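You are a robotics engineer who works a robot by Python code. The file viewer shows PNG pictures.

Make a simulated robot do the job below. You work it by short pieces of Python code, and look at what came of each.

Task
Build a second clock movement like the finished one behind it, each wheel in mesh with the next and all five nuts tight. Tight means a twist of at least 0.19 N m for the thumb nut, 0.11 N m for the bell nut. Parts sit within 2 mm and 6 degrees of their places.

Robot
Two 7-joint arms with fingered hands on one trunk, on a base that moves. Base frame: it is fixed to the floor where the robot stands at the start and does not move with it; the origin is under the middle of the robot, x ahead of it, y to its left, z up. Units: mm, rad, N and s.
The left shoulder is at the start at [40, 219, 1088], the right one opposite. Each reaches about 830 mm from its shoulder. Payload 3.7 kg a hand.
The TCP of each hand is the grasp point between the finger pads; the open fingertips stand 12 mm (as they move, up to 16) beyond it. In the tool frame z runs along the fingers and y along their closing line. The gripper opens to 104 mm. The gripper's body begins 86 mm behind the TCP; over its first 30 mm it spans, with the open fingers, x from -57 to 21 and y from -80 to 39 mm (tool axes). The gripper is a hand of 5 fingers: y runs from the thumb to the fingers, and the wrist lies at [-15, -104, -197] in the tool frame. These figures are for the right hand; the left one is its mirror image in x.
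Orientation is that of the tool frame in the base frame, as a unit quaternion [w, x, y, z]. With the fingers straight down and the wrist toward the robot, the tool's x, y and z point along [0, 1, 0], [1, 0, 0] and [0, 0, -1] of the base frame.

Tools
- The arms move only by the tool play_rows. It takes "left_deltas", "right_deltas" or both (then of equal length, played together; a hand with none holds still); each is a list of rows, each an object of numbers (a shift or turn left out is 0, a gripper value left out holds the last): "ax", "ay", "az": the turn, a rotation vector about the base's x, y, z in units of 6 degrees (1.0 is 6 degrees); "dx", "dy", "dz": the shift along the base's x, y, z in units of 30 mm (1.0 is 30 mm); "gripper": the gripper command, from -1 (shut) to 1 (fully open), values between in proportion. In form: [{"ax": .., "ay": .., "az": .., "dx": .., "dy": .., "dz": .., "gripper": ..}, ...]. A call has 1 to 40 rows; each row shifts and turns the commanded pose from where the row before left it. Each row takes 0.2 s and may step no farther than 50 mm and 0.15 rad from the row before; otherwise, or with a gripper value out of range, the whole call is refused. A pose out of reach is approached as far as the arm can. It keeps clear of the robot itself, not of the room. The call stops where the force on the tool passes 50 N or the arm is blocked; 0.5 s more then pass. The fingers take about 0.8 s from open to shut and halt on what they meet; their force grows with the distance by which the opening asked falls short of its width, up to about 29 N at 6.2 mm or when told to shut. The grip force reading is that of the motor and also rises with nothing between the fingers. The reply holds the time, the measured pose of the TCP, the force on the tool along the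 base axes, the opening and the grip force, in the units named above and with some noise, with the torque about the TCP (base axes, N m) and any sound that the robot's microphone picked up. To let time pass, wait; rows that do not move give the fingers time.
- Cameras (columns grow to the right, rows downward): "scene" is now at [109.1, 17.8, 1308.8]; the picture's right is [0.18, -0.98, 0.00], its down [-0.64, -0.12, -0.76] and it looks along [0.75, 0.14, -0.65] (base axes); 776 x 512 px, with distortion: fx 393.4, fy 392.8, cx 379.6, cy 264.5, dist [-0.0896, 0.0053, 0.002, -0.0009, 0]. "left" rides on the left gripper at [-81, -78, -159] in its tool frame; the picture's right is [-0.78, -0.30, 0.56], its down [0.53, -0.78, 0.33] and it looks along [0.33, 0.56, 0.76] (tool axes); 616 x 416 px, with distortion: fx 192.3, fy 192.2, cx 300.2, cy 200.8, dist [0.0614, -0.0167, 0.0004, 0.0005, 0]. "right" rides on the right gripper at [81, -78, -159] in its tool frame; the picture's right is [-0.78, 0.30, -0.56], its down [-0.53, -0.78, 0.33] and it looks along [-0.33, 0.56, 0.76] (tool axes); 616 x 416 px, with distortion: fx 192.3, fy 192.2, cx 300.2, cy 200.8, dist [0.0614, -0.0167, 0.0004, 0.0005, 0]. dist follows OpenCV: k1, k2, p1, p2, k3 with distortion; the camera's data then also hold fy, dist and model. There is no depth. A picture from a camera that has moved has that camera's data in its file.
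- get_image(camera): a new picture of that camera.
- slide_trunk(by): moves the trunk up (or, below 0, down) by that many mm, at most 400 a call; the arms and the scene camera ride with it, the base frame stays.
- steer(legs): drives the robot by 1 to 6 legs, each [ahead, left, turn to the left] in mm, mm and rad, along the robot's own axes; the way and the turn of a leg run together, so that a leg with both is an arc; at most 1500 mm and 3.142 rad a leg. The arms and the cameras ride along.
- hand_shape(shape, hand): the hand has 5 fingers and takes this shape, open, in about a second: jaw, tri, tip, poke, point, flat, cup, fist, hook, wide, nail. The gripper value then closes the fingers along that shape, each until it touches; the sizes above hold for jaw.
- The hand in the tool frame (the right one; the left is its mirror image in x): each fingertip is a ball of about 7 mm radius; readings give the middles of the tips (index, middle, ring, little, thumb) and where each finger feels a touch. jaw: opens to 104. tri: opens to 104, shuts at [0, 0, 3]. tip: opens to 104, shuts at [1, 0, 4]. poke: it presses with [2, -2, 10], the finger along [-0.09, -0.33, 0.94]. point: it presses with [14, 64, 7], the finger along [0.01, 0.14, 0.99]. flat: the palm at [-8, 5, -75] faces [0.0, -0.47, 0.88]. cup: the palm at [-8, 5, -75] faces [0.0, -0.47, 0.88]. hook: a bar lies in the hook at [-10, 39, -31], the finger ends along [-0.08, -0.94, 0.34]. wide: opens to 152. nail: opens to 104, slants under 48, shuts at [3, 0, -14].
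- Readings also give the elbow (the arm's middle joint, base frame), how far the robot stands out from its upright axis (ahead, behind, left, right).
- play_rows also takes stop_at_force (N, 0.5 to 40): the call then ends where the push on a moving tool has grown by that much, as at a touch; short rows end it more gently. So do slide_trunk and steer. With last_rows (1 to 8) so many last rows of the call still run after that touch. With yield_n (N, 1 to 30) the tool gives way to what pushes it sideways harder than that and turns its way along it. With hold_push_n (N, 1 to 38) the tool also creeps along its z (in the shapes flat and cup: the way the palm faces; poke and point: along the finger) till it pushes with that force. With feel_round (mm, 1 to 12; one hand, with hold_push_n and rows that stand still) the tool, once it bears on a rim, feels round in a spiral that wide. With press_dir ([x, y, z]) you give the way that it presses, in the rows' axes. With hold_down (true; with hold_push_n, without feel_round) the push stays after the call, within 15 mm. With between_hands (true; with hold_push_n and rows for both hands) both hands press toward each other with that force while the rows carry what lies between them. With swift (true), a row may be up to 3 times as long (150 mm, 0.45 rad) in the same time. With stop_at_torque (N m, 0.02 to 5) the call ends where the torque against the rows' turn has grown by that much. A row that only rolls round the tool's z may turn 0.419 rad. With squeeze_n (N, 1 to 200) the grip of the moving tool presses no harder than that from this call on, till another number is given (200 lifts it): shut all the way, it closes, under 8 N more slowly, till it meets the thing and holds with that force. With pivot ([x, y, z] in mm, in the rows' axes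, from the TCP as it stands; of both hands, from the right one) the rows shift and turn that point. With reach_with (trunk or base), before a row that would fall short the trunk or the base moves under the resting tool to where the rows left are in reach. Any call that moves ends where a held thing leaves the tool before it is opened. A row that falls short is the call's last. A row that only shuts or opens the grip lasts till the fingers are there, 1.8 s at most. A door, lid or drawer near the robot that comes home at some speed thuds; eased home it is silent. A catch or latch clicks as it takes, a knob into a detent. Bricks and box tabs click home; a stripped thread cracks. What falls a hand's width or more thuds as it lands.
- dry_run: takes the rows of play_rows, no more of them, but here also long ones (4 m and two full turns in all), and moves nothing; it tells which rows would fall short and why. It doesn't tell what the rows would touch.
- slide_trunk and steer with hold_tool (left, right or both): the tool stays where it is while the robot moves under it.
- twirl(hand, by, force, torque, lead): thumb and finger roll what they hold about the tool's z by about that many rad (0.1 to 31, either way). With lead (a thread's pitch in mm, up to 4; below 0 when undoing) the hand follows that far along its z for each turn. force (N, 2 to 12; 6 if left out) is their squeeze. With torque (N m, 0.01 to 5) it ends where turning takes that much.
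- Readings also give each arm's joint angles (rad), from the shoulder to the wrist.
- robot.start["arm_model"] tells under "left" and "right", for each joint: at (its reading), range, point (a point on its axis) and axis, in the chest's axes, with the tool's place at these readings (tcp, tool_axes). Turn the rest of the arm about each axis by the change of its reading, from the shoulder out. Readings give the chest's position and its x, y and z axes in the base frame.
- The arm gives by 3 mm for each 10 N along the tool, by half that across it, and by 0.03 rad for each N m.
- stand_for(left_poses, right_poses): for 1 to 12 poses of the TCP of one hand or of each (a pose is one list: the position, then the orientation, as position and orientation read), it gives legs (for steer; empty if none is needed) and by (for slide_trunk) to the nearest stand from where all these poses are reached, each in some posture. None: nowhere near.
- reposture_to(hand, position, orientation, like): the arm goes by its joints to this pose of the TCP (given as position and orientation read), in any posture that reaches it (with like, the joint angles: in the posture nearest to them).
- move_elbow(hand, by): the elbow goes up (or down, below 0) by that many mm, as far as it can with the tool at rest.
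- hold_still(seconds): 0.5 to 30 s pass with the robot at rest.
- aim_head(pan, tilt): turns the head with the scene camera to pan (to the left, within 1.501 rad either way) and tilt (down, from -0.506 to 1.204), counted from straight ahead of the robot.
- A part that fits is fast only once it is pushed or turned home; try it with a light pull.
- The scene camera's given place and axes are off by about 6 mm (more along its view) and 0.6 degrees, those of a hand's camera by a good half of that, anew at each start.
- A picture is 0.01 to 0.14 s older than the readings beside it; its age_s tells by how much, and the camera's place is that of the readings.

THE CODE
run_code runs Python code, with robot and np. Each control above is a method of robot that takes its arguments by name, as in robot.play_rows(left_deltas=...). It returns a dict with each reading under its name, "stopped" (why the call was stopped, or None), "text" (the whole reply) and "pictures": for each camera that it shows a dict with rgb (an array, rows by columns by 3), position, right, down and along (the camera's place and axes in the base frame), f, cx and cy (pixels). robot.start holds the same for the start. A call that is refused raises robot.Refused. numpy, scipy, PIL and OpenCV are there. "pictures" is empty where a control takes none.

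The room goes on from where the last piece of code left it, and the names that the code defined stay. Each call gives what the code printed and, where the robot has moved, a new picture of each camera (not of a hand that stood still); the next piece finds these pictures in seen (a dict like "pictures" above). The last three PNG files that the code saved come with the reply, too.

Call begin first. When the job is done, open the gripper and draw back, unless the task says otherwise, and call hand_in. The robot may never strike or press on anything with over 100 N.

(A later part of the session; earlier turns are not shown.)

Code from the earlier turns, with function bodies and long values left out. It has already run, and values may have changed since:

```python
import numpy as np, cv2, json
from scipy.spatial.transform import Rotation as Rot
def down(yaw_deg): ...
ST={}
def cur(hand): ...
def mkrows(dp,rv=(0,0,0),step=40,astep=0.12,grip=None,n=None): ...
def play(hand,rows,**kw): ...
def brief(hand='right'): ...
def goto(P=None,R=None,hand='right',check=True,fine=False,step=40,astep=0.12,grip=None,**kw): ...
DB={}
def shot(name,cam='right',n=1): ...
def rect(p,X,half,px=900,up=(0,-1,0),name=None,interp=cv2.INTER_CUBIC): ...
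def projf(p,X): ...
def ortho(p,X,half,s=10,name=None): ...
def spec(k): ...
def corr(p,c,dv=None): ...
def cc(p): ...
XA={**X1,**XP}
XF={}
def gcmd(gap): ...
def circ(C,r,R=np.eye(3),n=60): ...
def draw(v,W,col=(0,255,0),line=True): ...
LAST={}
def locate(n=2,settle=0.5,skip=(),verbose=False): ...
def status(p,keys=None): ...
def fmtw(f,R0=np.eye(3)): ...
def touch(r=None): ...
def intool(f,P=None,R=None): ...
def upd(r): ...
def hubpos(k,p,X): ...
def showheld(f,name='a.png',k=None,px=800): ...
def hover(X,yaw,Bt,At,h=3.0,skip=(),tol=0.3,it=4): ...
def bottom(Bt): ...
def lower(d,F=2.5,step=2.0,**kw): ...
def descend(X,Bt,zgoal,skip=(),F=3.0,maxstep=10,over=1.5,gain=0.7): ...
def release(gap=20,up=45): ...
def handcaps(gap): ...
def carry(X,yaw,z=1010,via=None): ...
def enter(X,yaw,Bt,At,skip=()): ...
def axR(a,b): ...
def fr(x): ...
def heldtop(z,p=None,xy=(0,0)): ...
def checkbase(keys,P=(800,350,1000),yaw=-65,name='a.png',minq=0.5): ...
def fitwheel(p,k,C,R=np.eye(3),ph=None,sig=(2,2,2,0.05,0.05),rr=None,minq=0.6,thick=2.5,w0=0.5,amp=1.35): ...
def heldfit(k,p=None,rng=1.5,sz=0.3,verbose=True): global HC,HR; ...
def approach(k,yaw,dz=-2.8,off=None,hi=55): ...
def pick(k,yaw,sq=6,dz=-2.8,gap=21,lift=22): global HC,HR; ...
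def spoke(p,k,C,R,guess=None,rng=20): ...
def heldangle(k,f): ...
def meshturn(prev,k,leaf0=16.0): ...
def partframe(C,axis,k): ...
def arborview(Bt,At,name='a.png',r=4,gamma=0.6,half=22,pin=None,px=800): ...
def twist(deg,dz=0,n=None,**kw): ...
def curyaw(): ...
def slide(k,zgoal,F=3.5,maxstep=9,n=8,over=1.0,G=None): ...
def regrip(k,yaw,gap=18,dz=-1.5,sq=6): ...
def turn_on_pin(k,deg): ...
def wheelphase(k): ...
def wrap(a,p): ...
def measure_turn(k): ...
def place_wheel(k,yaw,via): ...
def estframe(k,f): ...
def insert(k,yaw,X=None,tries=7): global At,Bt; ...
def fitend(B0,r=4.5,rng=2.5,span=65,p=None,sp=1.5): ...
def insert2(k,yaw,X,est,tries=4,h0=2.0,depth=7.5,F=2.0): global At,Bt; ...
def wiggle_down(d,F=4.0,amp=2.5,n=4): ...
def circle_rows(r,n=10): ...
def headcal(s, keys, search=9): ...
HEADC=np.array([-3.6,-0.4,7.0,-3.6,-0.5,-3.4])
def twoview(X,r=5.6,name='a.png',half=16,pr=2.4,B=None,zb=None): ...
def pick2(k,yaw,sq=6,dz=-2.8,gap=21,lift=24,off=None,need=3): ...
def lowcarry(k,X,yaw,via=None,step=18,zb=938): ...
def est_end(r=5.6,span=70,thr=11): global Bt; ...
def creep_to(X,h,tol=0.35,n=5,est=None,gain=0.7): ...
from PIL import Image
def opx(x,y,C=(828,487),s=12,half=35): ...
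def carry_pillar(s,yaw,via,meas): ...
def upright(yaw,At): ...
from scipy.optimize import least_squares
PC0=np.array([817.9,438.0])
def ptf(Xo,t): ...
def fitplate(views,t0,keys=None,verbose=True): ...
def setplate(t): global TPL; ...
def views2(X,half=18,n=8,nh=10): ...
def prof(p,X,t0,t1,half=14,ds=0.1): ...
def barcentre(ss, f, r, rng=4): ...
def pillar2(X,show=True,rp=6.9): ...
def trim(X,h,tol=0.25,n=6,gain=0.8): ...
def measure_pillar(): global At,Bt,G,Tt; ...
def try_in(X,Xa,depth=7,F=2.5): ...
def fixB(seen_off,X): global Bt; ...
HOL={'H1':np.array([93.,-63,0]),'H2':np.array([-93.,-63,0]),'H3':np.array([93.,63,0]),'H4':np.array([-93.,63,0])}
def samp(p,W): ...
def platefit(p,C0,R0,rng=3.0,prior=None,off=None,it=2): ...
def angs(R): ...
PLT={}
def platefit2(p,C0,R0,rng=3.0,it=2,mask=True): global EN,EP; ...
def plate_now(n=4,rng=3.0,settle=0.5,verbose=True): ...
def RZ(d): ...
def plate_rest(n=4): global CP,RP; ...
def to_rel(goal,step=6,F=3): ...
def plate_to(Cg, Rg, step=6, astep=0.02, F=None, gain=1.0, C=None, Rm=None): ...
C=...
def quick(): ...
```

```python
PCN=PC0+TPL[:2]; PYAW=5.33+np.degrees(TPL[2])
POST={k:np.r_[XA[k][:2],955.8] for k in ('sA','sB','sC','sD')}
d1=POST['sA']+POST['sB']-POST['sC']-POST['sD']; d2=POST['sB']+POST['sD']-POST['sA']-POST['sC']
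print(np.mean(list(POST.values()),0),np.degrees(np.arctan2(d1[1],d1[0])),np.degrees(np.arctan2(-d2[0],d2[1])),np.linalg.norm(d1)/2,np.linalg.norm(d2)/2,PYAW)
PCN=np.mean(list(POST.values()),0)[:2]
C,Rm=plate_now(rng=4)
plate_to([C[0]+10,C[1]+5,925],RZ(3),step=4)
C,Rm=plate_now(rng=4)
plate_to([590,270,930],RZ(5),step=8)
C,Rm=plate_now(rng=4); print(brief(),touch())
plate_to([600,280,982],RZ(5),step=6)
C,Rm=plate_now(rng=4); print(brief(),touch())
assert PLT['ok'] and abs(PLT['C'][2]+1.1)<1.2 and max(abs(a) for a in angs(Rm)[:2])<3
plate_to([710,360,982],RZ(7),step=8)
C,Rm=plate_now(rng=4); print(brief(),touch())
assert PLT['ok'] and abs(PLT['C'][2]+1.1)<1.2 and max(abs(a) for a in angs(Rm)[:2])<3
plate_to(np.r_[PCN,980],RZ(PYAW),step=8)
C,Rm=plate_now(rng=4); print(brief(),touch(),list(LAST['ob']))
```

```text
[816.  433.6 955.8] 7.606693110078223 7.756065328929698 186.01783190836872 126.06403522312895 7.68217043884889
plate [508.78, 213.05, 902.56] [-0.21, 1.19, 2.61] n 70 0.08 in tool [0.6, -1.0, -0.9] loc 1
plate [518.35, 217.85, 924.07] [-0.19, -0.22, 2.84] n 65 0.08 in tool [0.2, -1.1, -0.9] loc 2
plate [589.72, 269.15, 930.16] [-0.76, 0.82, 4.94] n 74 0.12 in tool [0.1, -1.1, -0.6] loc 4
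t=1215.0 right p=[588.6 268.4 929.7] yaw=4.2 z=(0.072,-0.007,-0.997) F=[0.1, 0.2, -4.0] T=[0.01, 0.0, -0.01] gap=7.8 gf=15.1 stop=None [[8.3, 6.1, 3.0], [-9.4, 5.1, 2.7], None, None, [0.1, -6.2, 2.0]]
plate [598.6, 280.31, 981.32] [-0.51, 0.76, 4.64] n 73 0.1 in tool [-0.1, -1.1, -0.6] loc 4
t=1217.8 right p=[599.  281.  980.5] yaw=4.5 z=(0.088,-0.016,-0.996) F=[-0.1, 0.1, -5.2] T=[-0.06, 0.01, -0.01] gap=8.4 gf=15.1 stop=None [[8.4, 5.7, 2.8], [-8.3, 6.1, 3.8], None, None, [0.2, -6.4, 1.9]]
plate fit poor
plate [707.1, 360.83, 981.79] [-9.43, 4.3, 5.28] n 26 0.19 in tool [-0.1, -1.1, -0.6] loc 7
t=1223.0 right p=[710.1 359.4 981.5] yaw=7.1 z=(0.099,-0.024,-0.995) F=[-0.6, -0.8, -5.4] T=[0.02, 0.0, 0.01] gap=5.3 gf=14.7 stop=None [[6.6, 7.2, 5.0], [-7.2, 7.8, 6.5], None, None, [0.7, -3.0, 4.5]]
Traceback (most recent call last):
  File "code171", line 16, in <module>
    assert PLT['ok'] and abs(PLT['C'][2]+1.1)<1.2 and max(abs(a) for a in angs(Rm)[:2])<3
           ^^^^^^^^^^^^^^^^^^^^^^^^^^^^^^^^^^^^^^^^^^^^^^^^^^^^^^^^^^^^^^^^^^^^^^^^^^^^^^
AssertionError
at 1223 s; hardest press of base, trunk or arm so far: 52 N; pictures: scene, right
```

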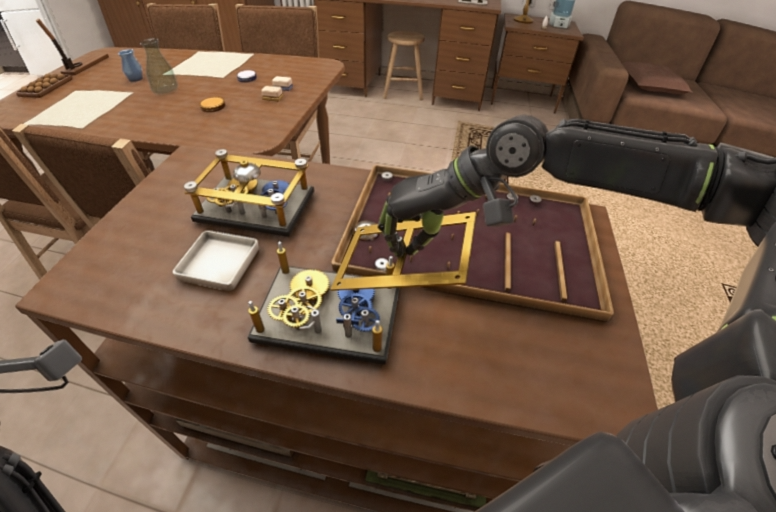

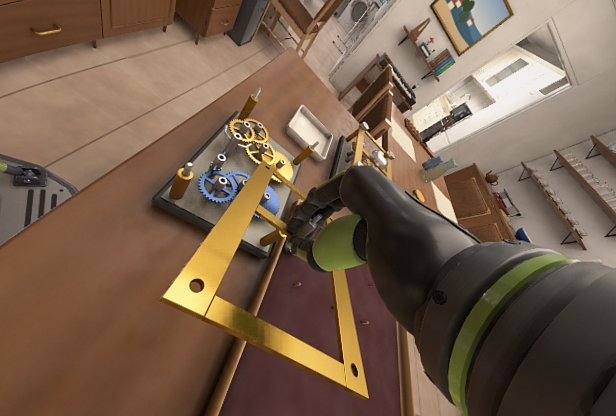

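```python
uvs=np.array([[197,286],[353,369],[268,167.]]); Wp=np.array([[-93,63,0],[-93,-63,0],[93,63,0.]])
p=LAST['p']
C0=LAST['P']+LAST['R']@np.array([0,0,1.5]); R0=Rot.from_rotvec([0,0.35,0]).as_matrix()@RZ(7)
def res(x):
    R_=Rot.from_rotvec(x[3:]).as_matrix()@R0
    return np.r_[(projf(p,C0+x[:3]+Wp@R_.T)-uvs).ravel(),x[:3]/2.5]
s_=least_squares(res,np.zeros(6))
C0=C0+s_.x[:3]; R0=Rot.from_rotvec(s_.x[3:]).as_matrix()@R0
print('p3p',C0,angs(R0),np.round(s_.fun,1))
PLT['C']=LAST['R'].T@(C0-LAST['P']); PLT['R']=LAST['R'].T@R0
C,Rm=plate_now(n=1,rng=5,settle=0.5); print(brief(),touch())
def plate_to(Cg,Rg,step=6,astep=0.02,F=None,gain=1.0,maxrot=0.2):
    P,R=LAST['P'],LAST['R']
    Rn=Rg@PLT['R'].T; Pn=np.array(Cg)-Rn@PLT['C']
    rv=Rot.from_matrix(Rn@R.T).as_rotvec()*gain; dp=(Pn-P)*gain
    assert np.linalg.norm(rv)<maxrot and np.linalg.norm(dp)<260
    kw={} if F is None else dict(stop_at_force=F)
    play('right',mkrows(dp,rv,step=step,astep=astep),**kw)
    if ST['stopped']: print(brief(),touch())
if PLT['ok'] and touch() and sum(t is not None for t in touch())==3:
    plate_to(np.r_[PCN,978],RZ(PYAW),step=12,astep=0.045,maxrot=0.62)
    C,Rm=plate_now(n=1,rng=5); print(brief(),touch())
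    if PLT['ok'] and max(abs(a) for a in angs(Rm)[:2])<8:
        plate_to(np.r_[PCN,965],RZ(PYAW),step=4,astep=0.04,F=2.5)
        C,Rm=plate_now(n=1,rng=5); print(brief(),touch())
```

```text
p3p [712.1 358.7 978.6] [-21.67, -1.14, 1.95] [-0.1 -0.1  0.2  0.3 -0.3 -0.5  0.7 -0.7 -0.9]
plate [711.23, 359.42, 979.07] [-22.2, -1.06, 2.06] n 49 0.15 in tool [-1.1, 0.7, 3.5] loc 7
t=1223.5 right p=[710.1 359.5 981.5] yaw=7.1 z=(0.099,-0.024,-0.995) F=[-1.3, -0.9, -4.3] T=[0.01, 0.03, 0.01] gap=5.3 gf=15.1 stop=None [[7.0, 6.7, 5.5], [-7.2, 7.9, 7.3], None, None, [-0.3, -3.4, 4.5]]
plate [818.34, 433.02, 976.94] [1.0, -2.57, 11.13] n 56 0.13 in tool [-0.7, 0.6, 4.3] loc 3
t=1227.5 right p=[814.4 431.8 978.2] yaw=12.3 z=(0.459,0.036,-0.888) F=[0.7, 0.0, -4.4] T=[0.03, 0.02, -0.03] gap=2.6 gf=15.0 stop=None [[7.7, 6.5, 5.0], [-4.9, 8.0, 6.7], None, None, [-1.1, -4.1, 4.0]]
plate [815.27, 433.12, 962.38] [0.7, 0.18, 5.84] n 50 0.12 in tool [-0.4, 0.4, 4.2] loc 5
t=1230.1 right p=[809.9 432.3 964.6] yaw=6.9 z=(0.446,0.038,-0.894) F=[-0.2, -0.3, -4.0] T=[-0.02, 0.05, 0.0] gap=3.1 gf=15.1 stop=None [[7.3, 6.7, 6.5], [-5.5, 8.4, 7.1], None, None, [-0.3, -3.2, 4.1]]
at 1230 s; hardest press of base, trunk or arm so far: 52 N; pictures: scene, right
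```

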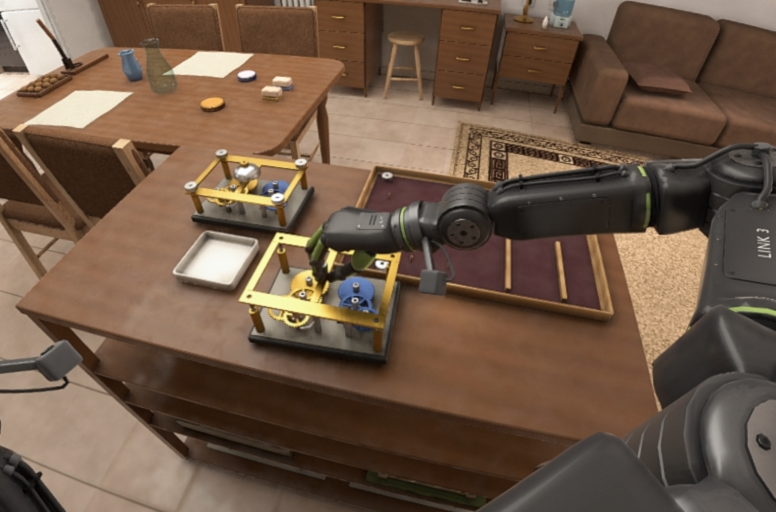

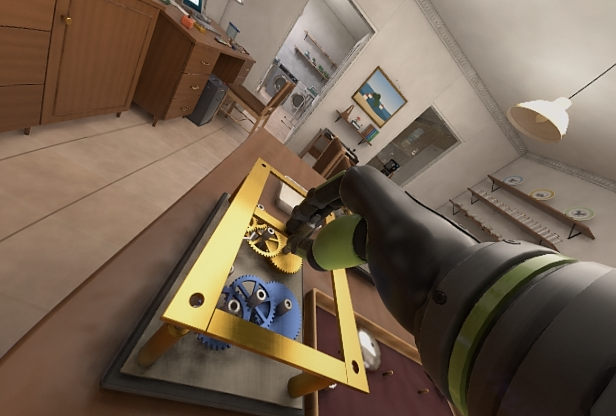

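```python
def holeerr(C,Rm):
    E={k:(C+Rm@(HOL[h_]-[0,0,4]))-POST[k] for k,h_ in (('sA','H1'),('sB','H3'),('sC','H2'),('sD','H4'))}
    return E
def showerr(C,Rm):
    E=holeerr(C,Rm); print('     ',{k:np.round(v,1).tolist() for k,v in E.items()},list(LAST['ob']),ST['right_finger_gap'])
    return max(np.linalg.norm(v[:2]) for v in E.values())
for i in range(5):
    plate_to(np.r_[PCN,961.6],RZ(PYAW),step=2,astep=0.02,gain=0.9)
    C,Rm=plate_now(n=3,rng=4)
    m_=showerr(C,Rm)
    if m_<0.6 or not PLT['ok']: break
if m_<0.9:
    play('right',mkrows([0,0,-6],n=6),stop_at_force=2.5)
    print(brief(),touch())
    C,Rm=plate_now(n=3,rng=4); showerr(C,Rm)
ims=[]
for k in ('sD','sC','sB'):
    v=rect(LAST['p'],POST[k],20,500,up=(0,0,1)); draw(v,circ(POST[k],3),(255,0,0)); ims.append(v['rgb'])
Image.fromarray(np.hstack(ims)).save('a.png')
```

```text
plate [816.61, 434.4, 961.29] [-0.18, 0.41, 7.61] n 51 0.11 in tool [-0.1, 0.2, 4.2] loc 5
      {'sA': [0.4, 0.8, 0.7], 'sB': [0.7, 0.8, 1.6], 'sC': [0.4, 0.8, 1.3], 'sD': [0.8, 0.8, 2.2]} ['BELL', 'a_G2', 'a_B2', 'a_G3', 'a_B3'] 3.1
plate [816.71, 433.61, 962.12] [-0.24, 0.6, 7.54] n 50 0.09 in tool [-0.1, 0.1, 4.1] loc 4
      {'sA': [0.4, -0.1, 1.3], 'sB': [0.9, -0.1, 2.6], 'sC': [0.4, 0.2, 2.1], 'sD': [0.9, 0.1, 3.4]} ['BELL', 'a_G2', 'a_B2', 'a_G3'] 3.1
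plate [819.21, 436.05, 962.05] [0.85, -1.34, 6.7] n 55 0.08 in tool [1.2, 3.5, 5.9] loc 5
      {'sA': [2.3, 0.8, 5.1], 'sB': [4.6, 1.0, 2.2], 'sC': [1.9, 3.7, 2.3], 'sD': [4.3, 3.9, -0.6]} ['BELL', 'a_G2', 'a_B2', 'a_G3', 'a_B3'] 2.5
plate [818.2, 434.22, 961.35] [2.02, -0.42, 7.17] n 69 0.2 in tool [1.0, 5.0, 7.0] loc 5
      {'sA': [1.7, -0.2, 5.3], 'sB': [3.0, -0.1, 4.4], 'sC': [1.6, 1.3, -1.3], 'sD': [3.0, 1.4, -2.2]} ['BELL', 'a_G2', 'a_B2', 'a_G3', 'a_B3'] 2.0
plate [815.74, 433.32, 958.64] [1.84, -1.06, 7.87] n 67 0.15 in tool [0.4, 4.1, 10.1] loc 4
      {'sA': [-0.2, 0.1, 3.0], 'sB': [-0.3, 0.0, 0.7], 'sC': [0.1, -0.7, -3.0], 'sD': [-0.1, -0.8, -5.3]} ['BELL', 'a_B2', 'a_G3', 'a_B3'] 1.7
t=1238.4 right p=[807.1 429.7 960.8] yaw=10.4 z=(0.390,0.083,-0.917) F=[-0.9, -0.5, -5.0] T=[-0.02, 0.07, -0.03] gap=1.6 gf=15.6 stop=None [[7.0, 10.8, 3.5], [-5.7, 9.9, -1.7], None, None, [0.9, 3.3, 2.9]]
plate [816.09, 433.01, 952.85] [1.9, -1.13, 7.67] n 65 0.16 in tool [0.4, 4.1, 10.3] loc 5
      {'sA': [0.0, -0.5, -2.6], 'sB': [0.3, -0.6, -5.1], 'sC': [0.1, -0.7, -8.8], 'sD': [0.4, -0.8, -11.3]} ['BELL', 'a_B2', 'a_G3', 'a_B3', 'a_FLY'] 1.6
at 1239 s; hardest press of base, trunk or arm so far: 52 N; pictures: scene, right, a.png
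```

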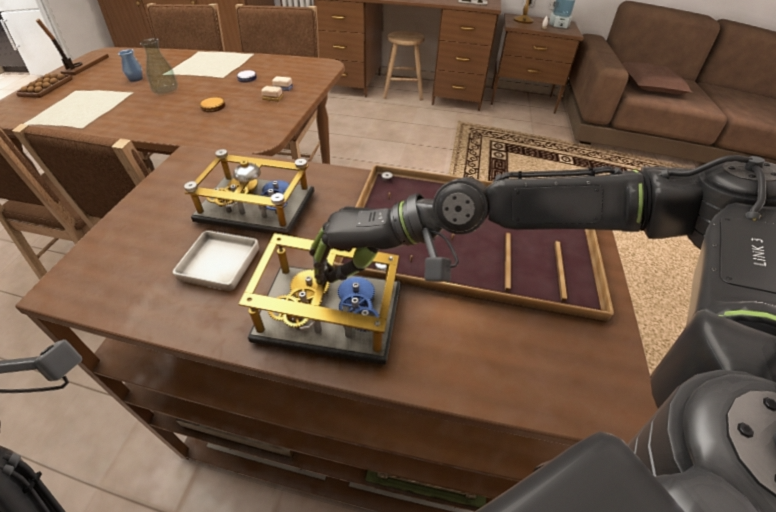

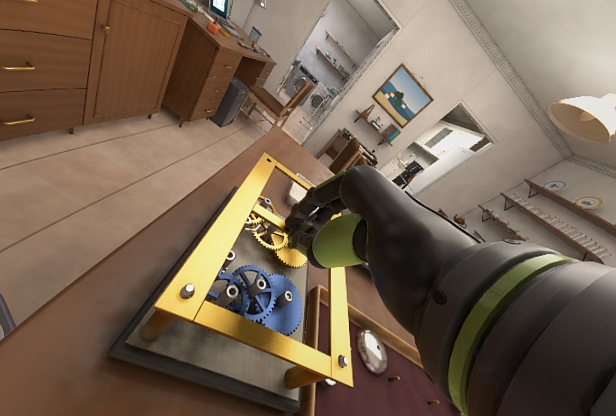

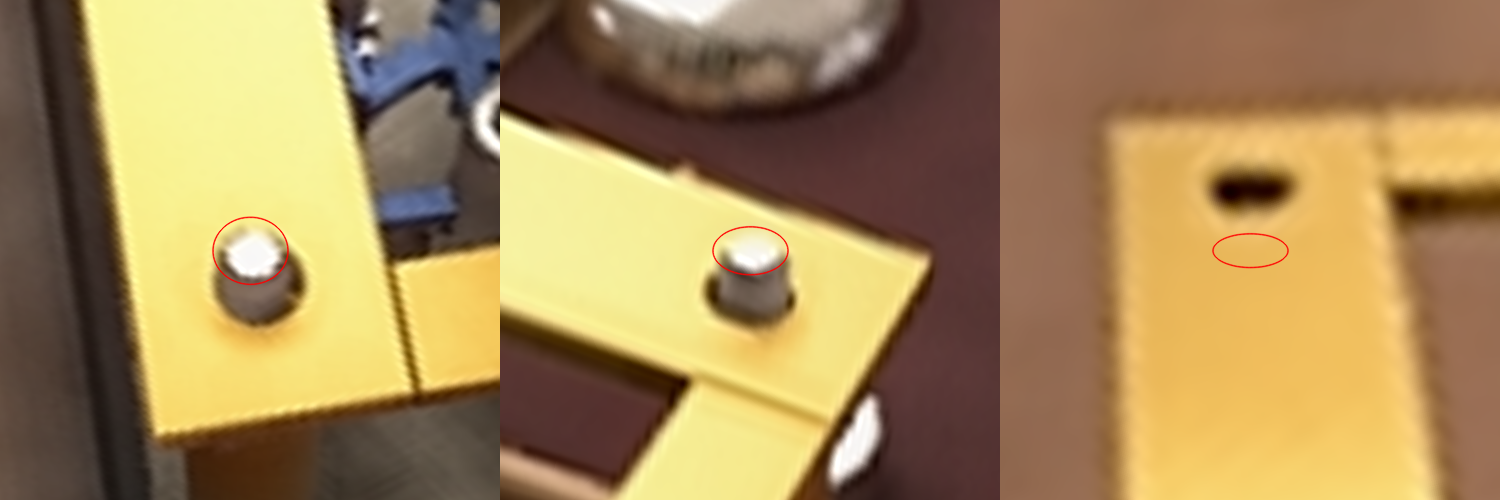

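```python
play('right',mkrows([0,0,-5],n=5),stop_at_force=3)
print(brief(),touch())
C,Rm=plate_now(n=3,rng=6); showerr(C,Rm)
ims=[]
for k in ('sD','sC','sB'):
    v=rect(LAST['p'],POST[k],20,500,up=(0,0,1)); draw(v,circ(POST[k],3),(255,0,0))
    h_={'sA':'H1','sB':'H3','sC':'H2','sD':'H4'}[k]
    draw(v,circ(C+Rm@HOL[h_],3.5),(0,255,0)); ims.append(v['rgb'])
Image.fromarray(np.hstack(ims)).save('a.png')
ps=corr(shot('tmp2','scene',4),np.zeros(6),HEADC)
Image.fromarray(rect(ps,np.r_[PCN,945],140,1100,up=(0,0,1))['rgb']).save('b.png')
```

```text
t=1240.4 right p=[806.4 430.  955.2] yaw=10.3 z=(0.393,0.080,-0.916) F=[-1.2, 0.0, -4.6] T=[0.01, 0.05, -0.02] gap=1.6 gf=14.8 stop=None [[7.5, 10.1, 3.6], [-6.2, 9.7, -2.1], None, None, [1.4, 3.1, 3.1]]
plate [816.36, 432.62, 947.44] [2.61, -1.38, 7.66] n 64 0.15 in tool [0.3, 4.2, 10.3] loc 4
      {'sA': [0.2, -1.0, -6.6], 'sB': [0.6, -1.0, -9.6], 'sC': [0.5, -1.1, -15.1], 'sD': [0.8, -1.2, -18.1]} ['BELL', 'a_B2', 'a_G3', 'sC'] 1.6
at 1241 s; hardest press of base, trunk or arm so far: 52 N; pictures: scene, right, a.png, b.png
```

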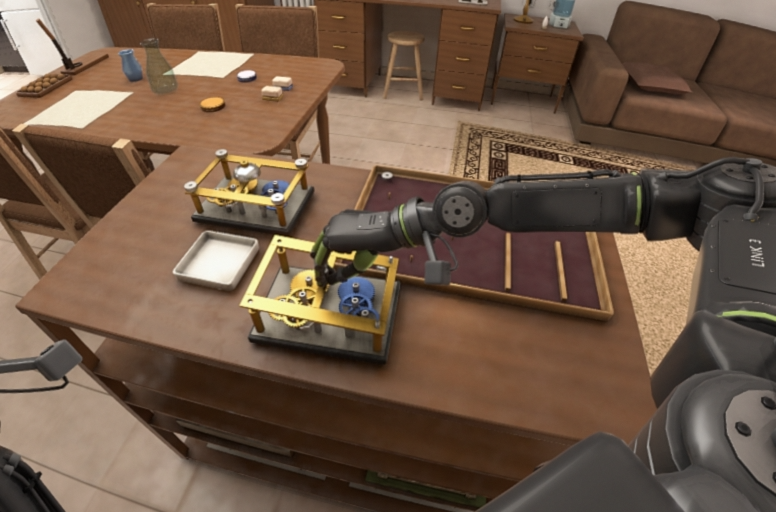

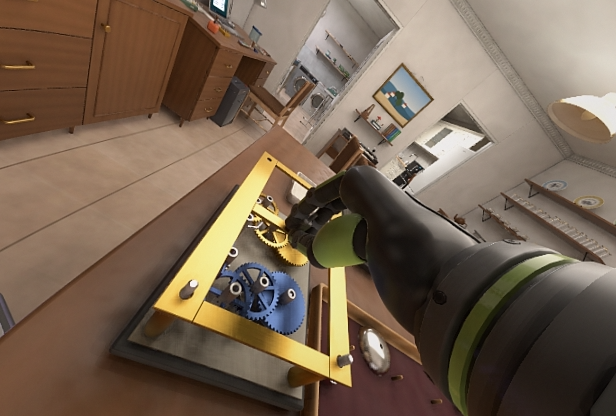

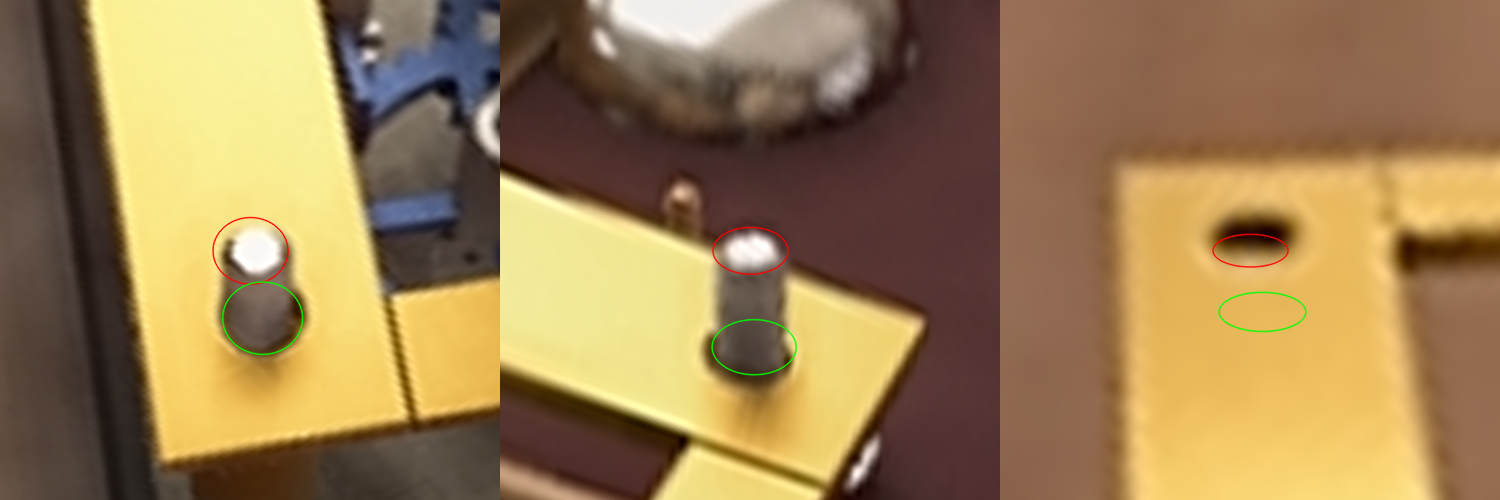

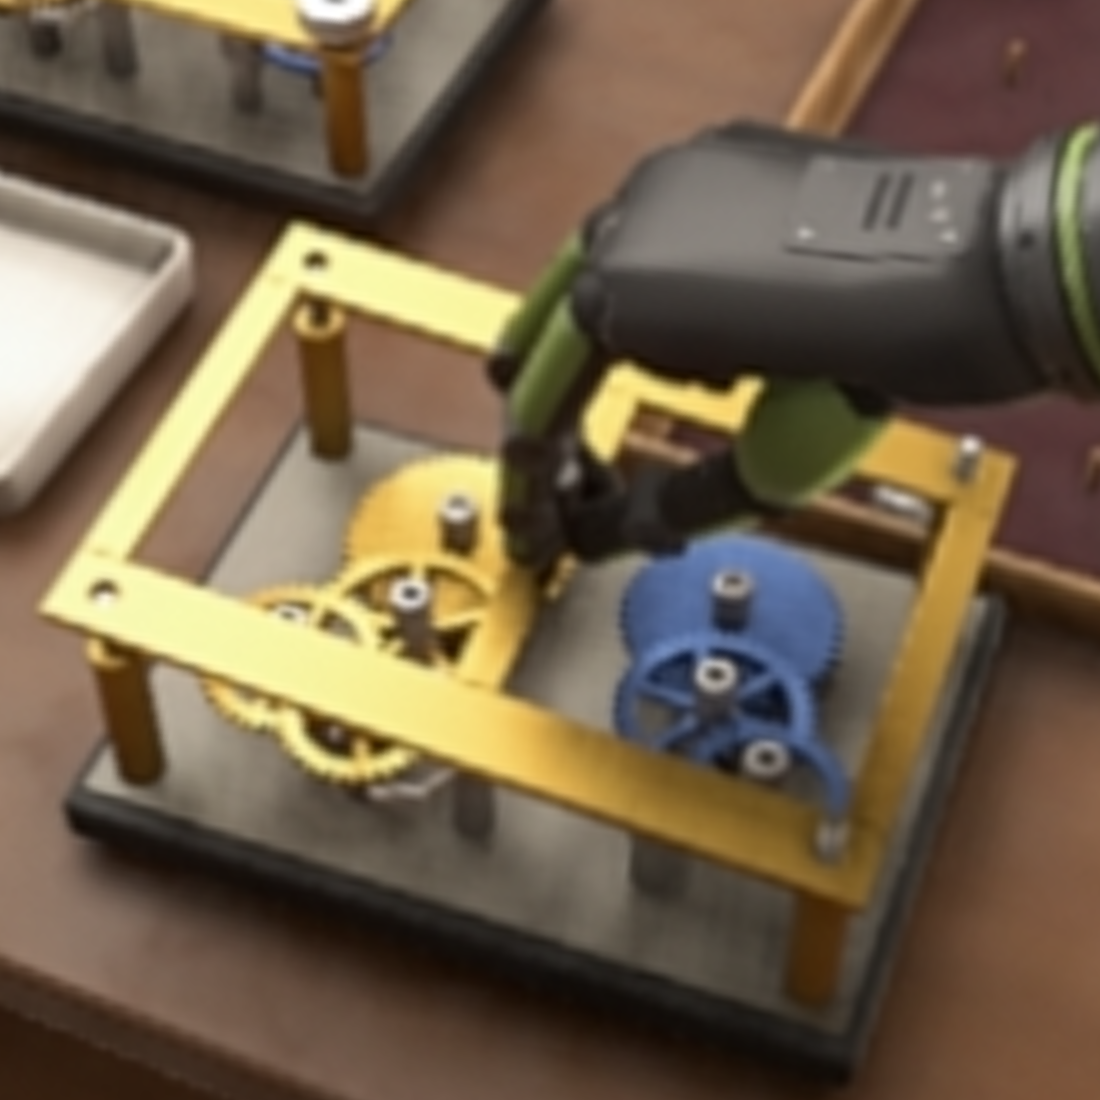

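```python
ex=RZ(PYAW)[:,0]; ey=RZ(PYAW)[:,1]
piv=np.array([816.2,433.2,950.])-LAST['P']
play('right',mkrows([0,0.3,-6.5],np.radians(4.0)*ey+np.radians(1.2)*ex,n=10),stop_at_force=3.5,pivot=[float(x) for x in piv])
print(brief(),touch())
locate(n=3)
ims=[]
for k in ('sD','sC','sB'):
    v=rect(LAST['p'],POST[k]-[0,0,8],20,500,up=(0,0,1)); draw(v,circ(POST[k],3),(255,0,0))
    draw(v,circ(POST[k]-[0,0,15.5],3.5),(0,255,0)); ims.append(v['rgb'])
Image.fromarray(np.hstack(ims)).save('a.png')
ps=corr(shot('tmp2','scene',4),np.zeros(6),HEADC)
Image.fromarray(rect(ps,np.r_[PCN,945],140,1100,up=(0,0,1))['rgb']).save('b.png')
```

```text
t=1243.2 right p=[807.  429.7 950.7] yaw=10.0 z=(0.329,0.090,-0.940) F=[0.1, 0.4, -4.4] T=[0.02, 0.05, -0.04] gap=1.6 gf=15.0 stop=None [[7.1, 9.6, 3.5], [-6.0, 10.4, -2.0], None, None, [1.3, 2.7, 2.8]]
at 1244 s; hardest press of base, trunk or arm so far: 52 N; pictures: scene, right, a.png, b.png
```

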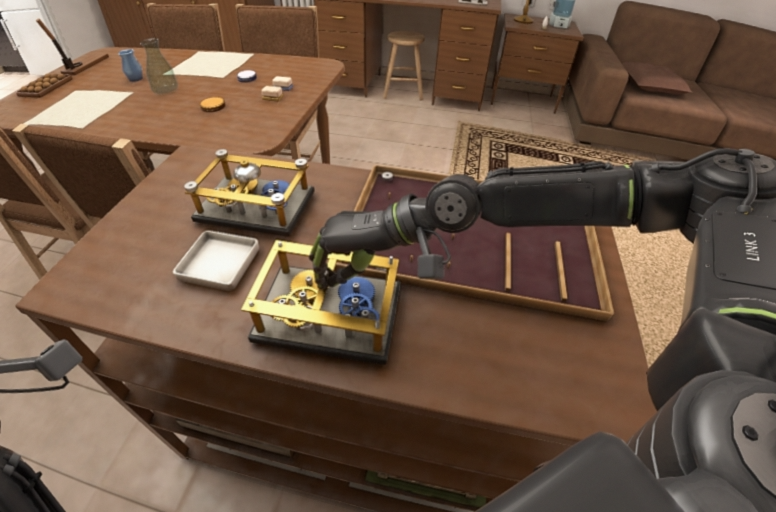

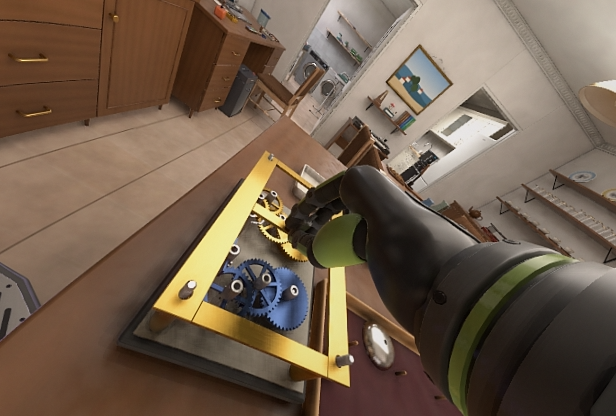

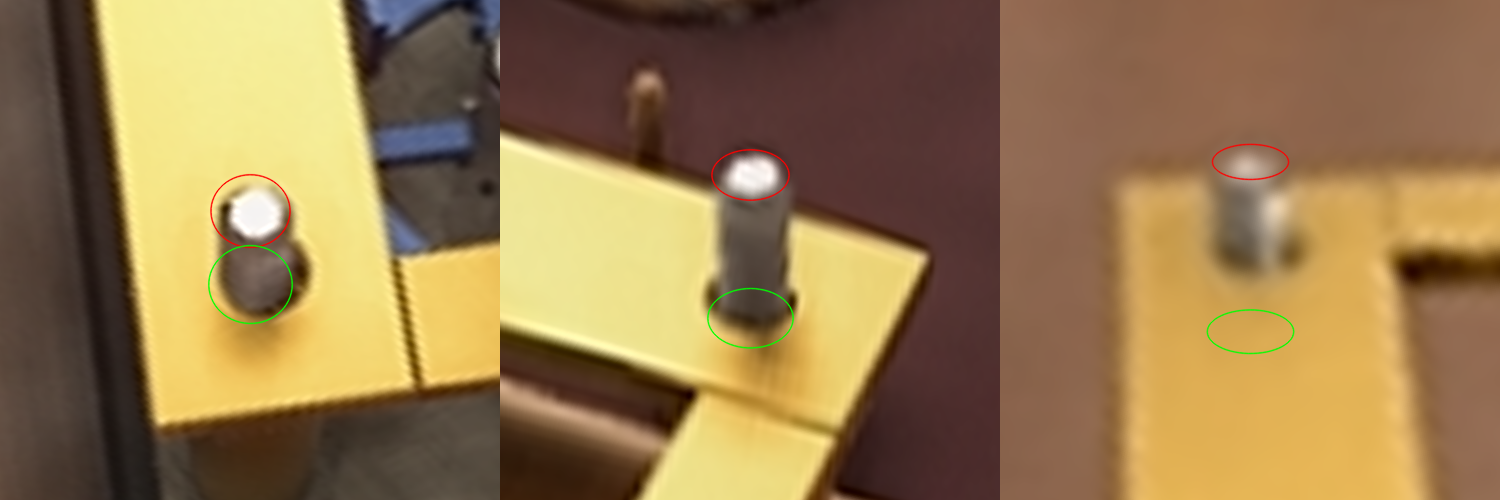

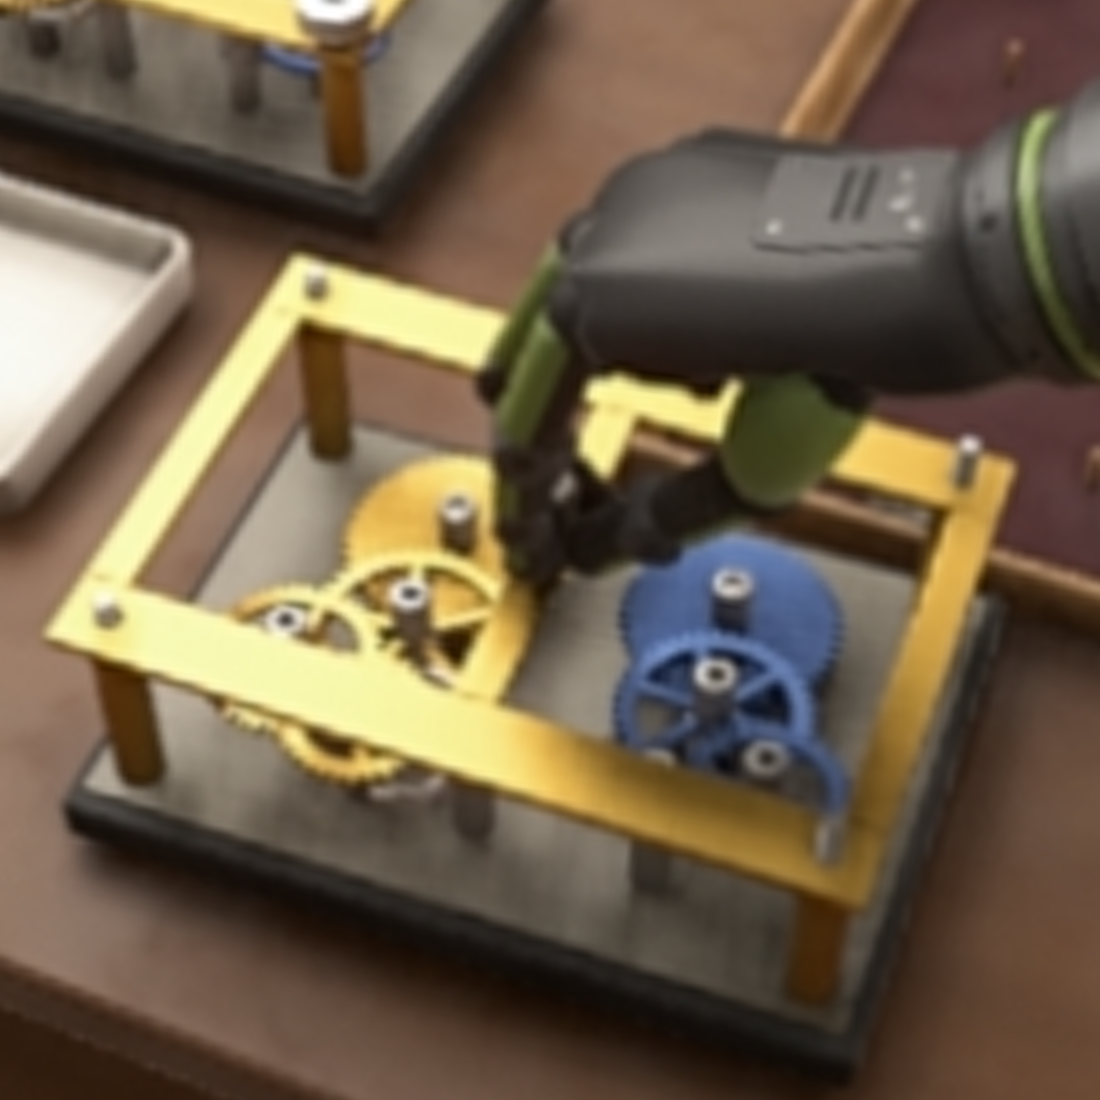

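```python
piv=np.array([816.2,433.2,944.5])-LAST['P']
play('right',mkrows([0,0,-3.5],np.radians(1.6)*ey,n=6),stop_at_force=4,pivot=[float(x) for x in piv])
print(brief(),touch())
for i in range(3):
    upd(robot.hold_still(seconds=0.5)); fz=ST['right_mean force'][2]; print(fz)
    if fz>-1.0: break
    play('right',mkrows([0,0,-1.3],n=2),stop_at_force=4)
print(brief(),touch())
play('right',mkrows([0,0,0],grip=gcmd(28),n=4))
upd(robot.hold_still(seconds=0.6))
print(brief(),touch())
```

```text
t=1245.5 right p=[806.6 430.5 946.7] yaw=10.0 z=(0.310,0.088,-0.947) F=[-0.7, -0.1, -1.5] T=[0.04, 0.05, -0.05] gap=1.6 gf=14.6 stop=None [[6.7, 10.1, 3.3], [-6.0, 10.6, -0.6], None, None, [1.2, 3.4, 3.5]]
-1.56
0.45
t=1247.0 right p=[806.6 430.5 946.5] yaw=10.0 z=(0.310,0.088,-0.947) F=[-1.3, -1.9, 1.1] T=[0.02, 0.05, -0.02] gap=1.6 gf=14.5 stop=None [[7.3, 9.9, 2.0], [-6.3, 10.0, -1.0], None, None, [0.9, 2.7, 3.8]]
t=1250.4 right p=[806.7 430.9 946.7] yaw=10.0 z=(0.313,0.088,-0.946) F=[0.1, -1.0, 0.2] T=[-0.02, -0.01, -0.02] gap=27.5 gf=0.1 stop=None None
at 1250 s; hardest press of base, trunk or arm so far: 52 N; pictures: scene, right
```

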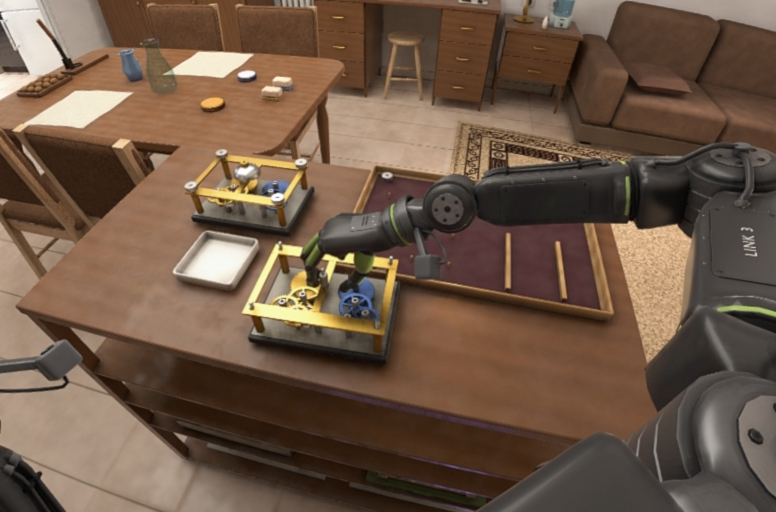

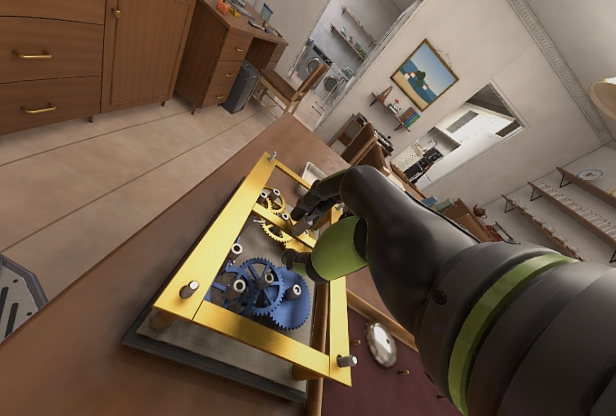

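```python
play('right',mkrows([4,1,8],step=4),stop_at_force=4); print(brief(),touch())
play('right',mkrows([2,0,60],step=8),stop_at_force=4); print(brief(),touch())
assert cur('right')[0][2]>1005
ok=goto([790,380,1025],down(-20),astep=0.1) and goto([775,355,1025],down(-72),astep=0.12)
locate(n=6,verbose=True)
pA=LAST['p']
print(status(pA))
C,Rm,inf=platefit2(pA,np.r_[PCN,940.3],RZ(PYAW),rng=4,it=3)
print(C,angs(Rm),inf['n'],inf['rms'])
o=ortho(pA,np.array([816,434,940.]),125,s=6).copy()
Image.fromarray(o).save('a.png')
```

```text
t=1251.4 right p=[811.4 430.8 951.3] yaw=9.8 z=(0.299,0.090,-0.950) F=[-0.1, 0.4, 1.2] T=[-0.01, 0.0, 0.0] gap=27.5 gf=0.0 stop=None None
t=1254.3 right p=[ 812.3  430.9 1012.8] yaw=10.2 z=(0.300,0.092,-0.949) F=[-0.5, -0.1, 0.0] T=[0.0, 0.01, -0.01] gap=27.5 gf=0.0 stop=None None
loc [ 776.3  355.9 1026.2] read [ 776.5  356.3 1024.9] cam [ 777.6  355.7 1026.6] n 7 rms 0.18
BELL:0.96/0.1 N2:0.95/0.3 a_G2:0.92/0.0 a_B2:0.90/0.1 a_G3:0.97/0.1 f_N3:0.84/0.1 f_B3:0.78/0.6 a_B3:0.90/0.3 a_G4:0.94/0.3 a_FLY:0.83/0.4 a_ANC:0.00/3.7 sA:0.52/1.5 sB:0.54/0.5 sC:0.52/2.1 sD:0.00/3.9
None
[817.1 434.1 941. ] [-0.52, 0.0, 7.63] 96 0.13109699344494094
at 1259 s; hardest press of base, trunk or arm so far: 52 N; pictures: scene, right, a.png
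```

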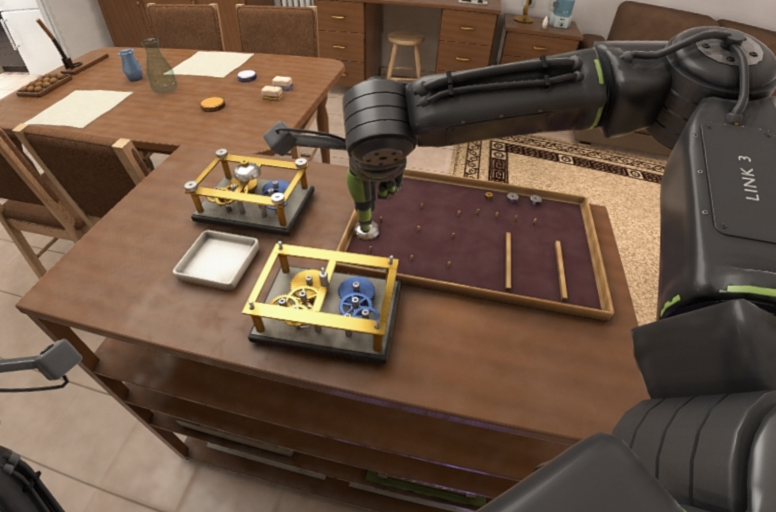

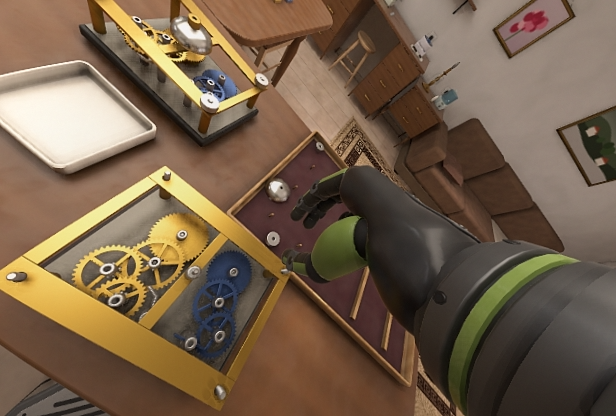

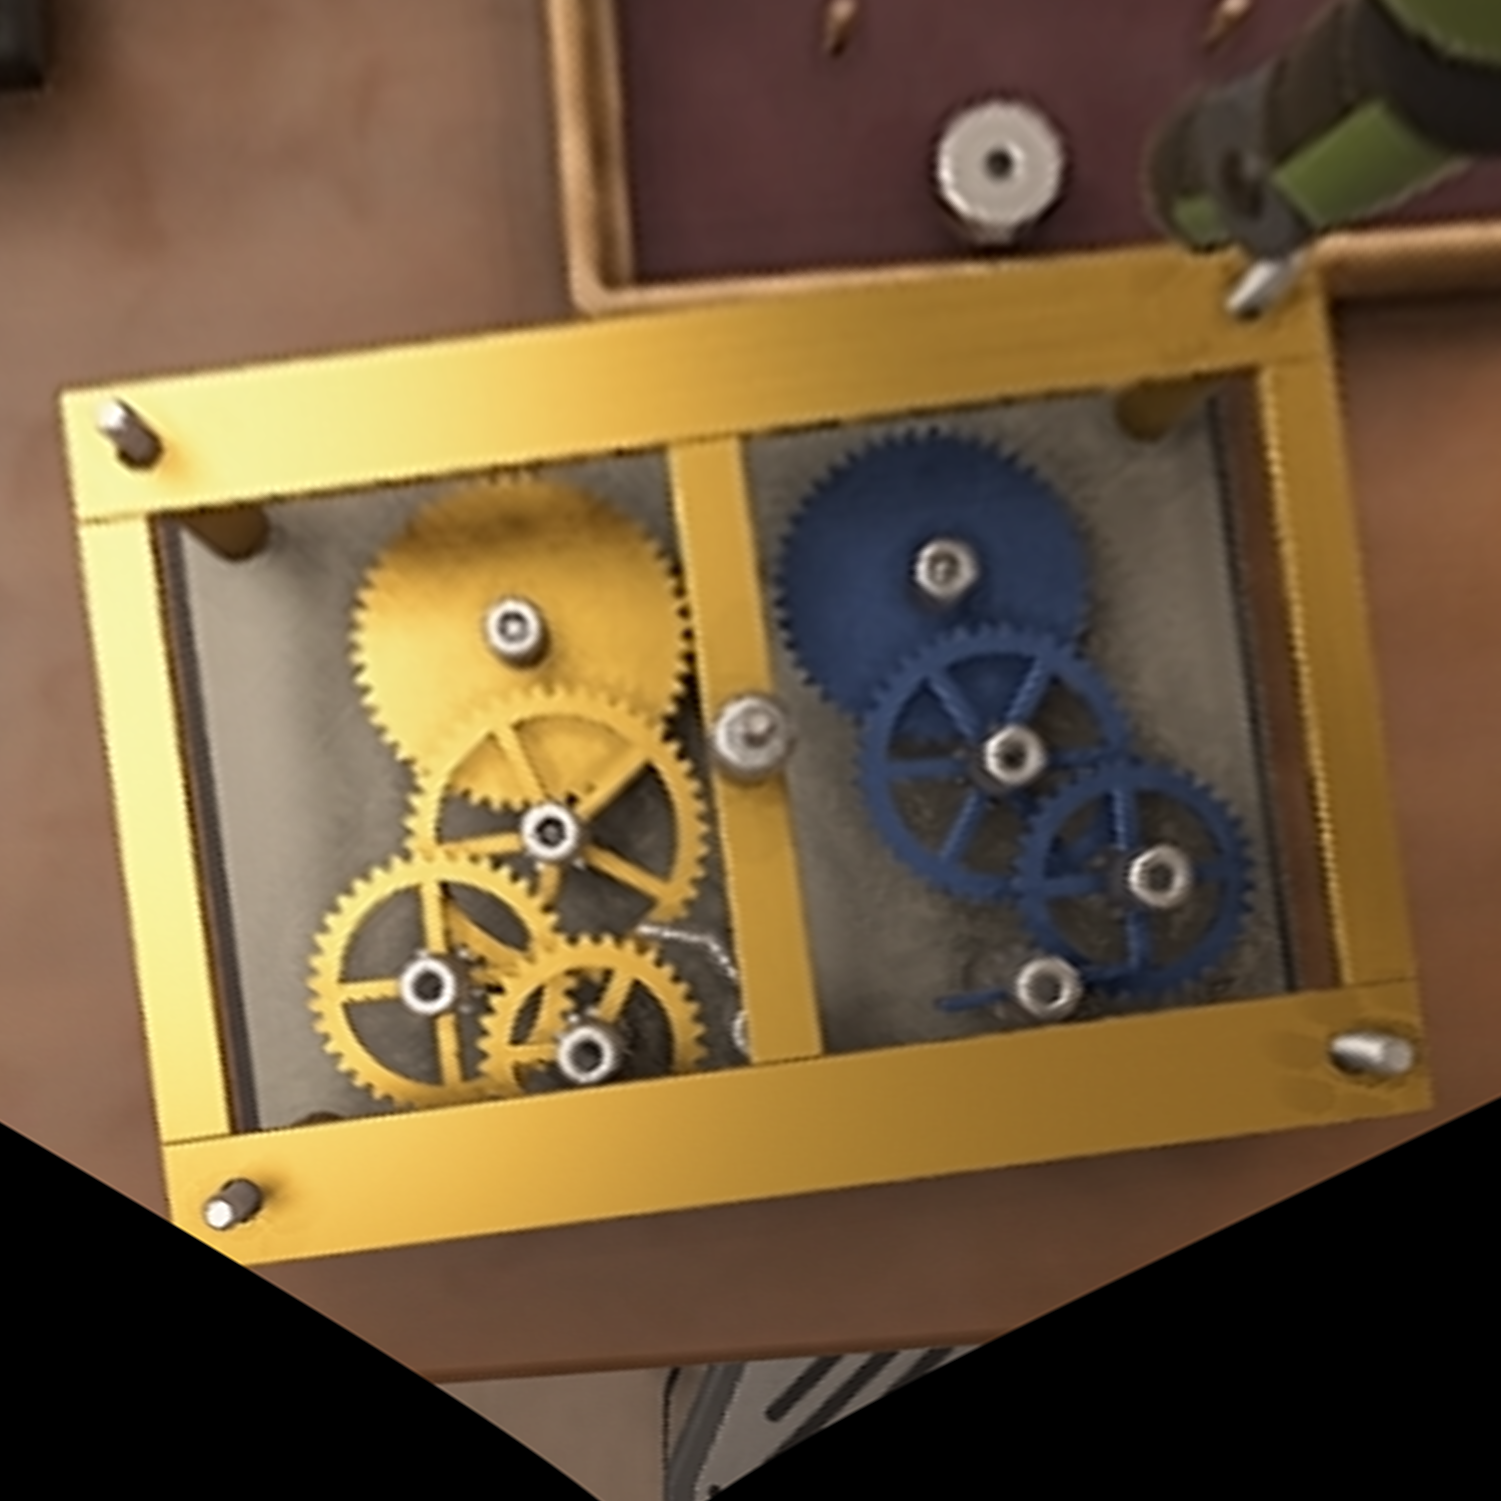

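```python
ims=[rect(cc(DB['f5']),XF['f_N3']-[0,0,8],25,500,up=(0,0,1))['rgb'],rect(pA,XF['f_N3']-[0,0,8],25,500,up=(0,0,1))['rgb'],rect(cc(DB['f4']),XF['f_N1']-[0,0,8],25,500,up=(0,0,1))['rgb']]
ims2=[rect(cc(DB['c7']),XA['N2']-[0,0,5],25,500,up=(0,0,1))['rgb'],rect(cc(DB['c9']),XA['N2']-[0,0,5],25,500,up=(0,0,1))['rgb'],rect(pA,POST['sD']-[0,0,8],25,500,up=(0,0,1))['rgb']]
Image.fromarray(np.vstack([np.hstack(ims),np.hstack(ims2)])).save('a.png')
```

```text
at 1259 s; hardest press of base, trunk or arm so far: 52 N; pictures: a.png
```

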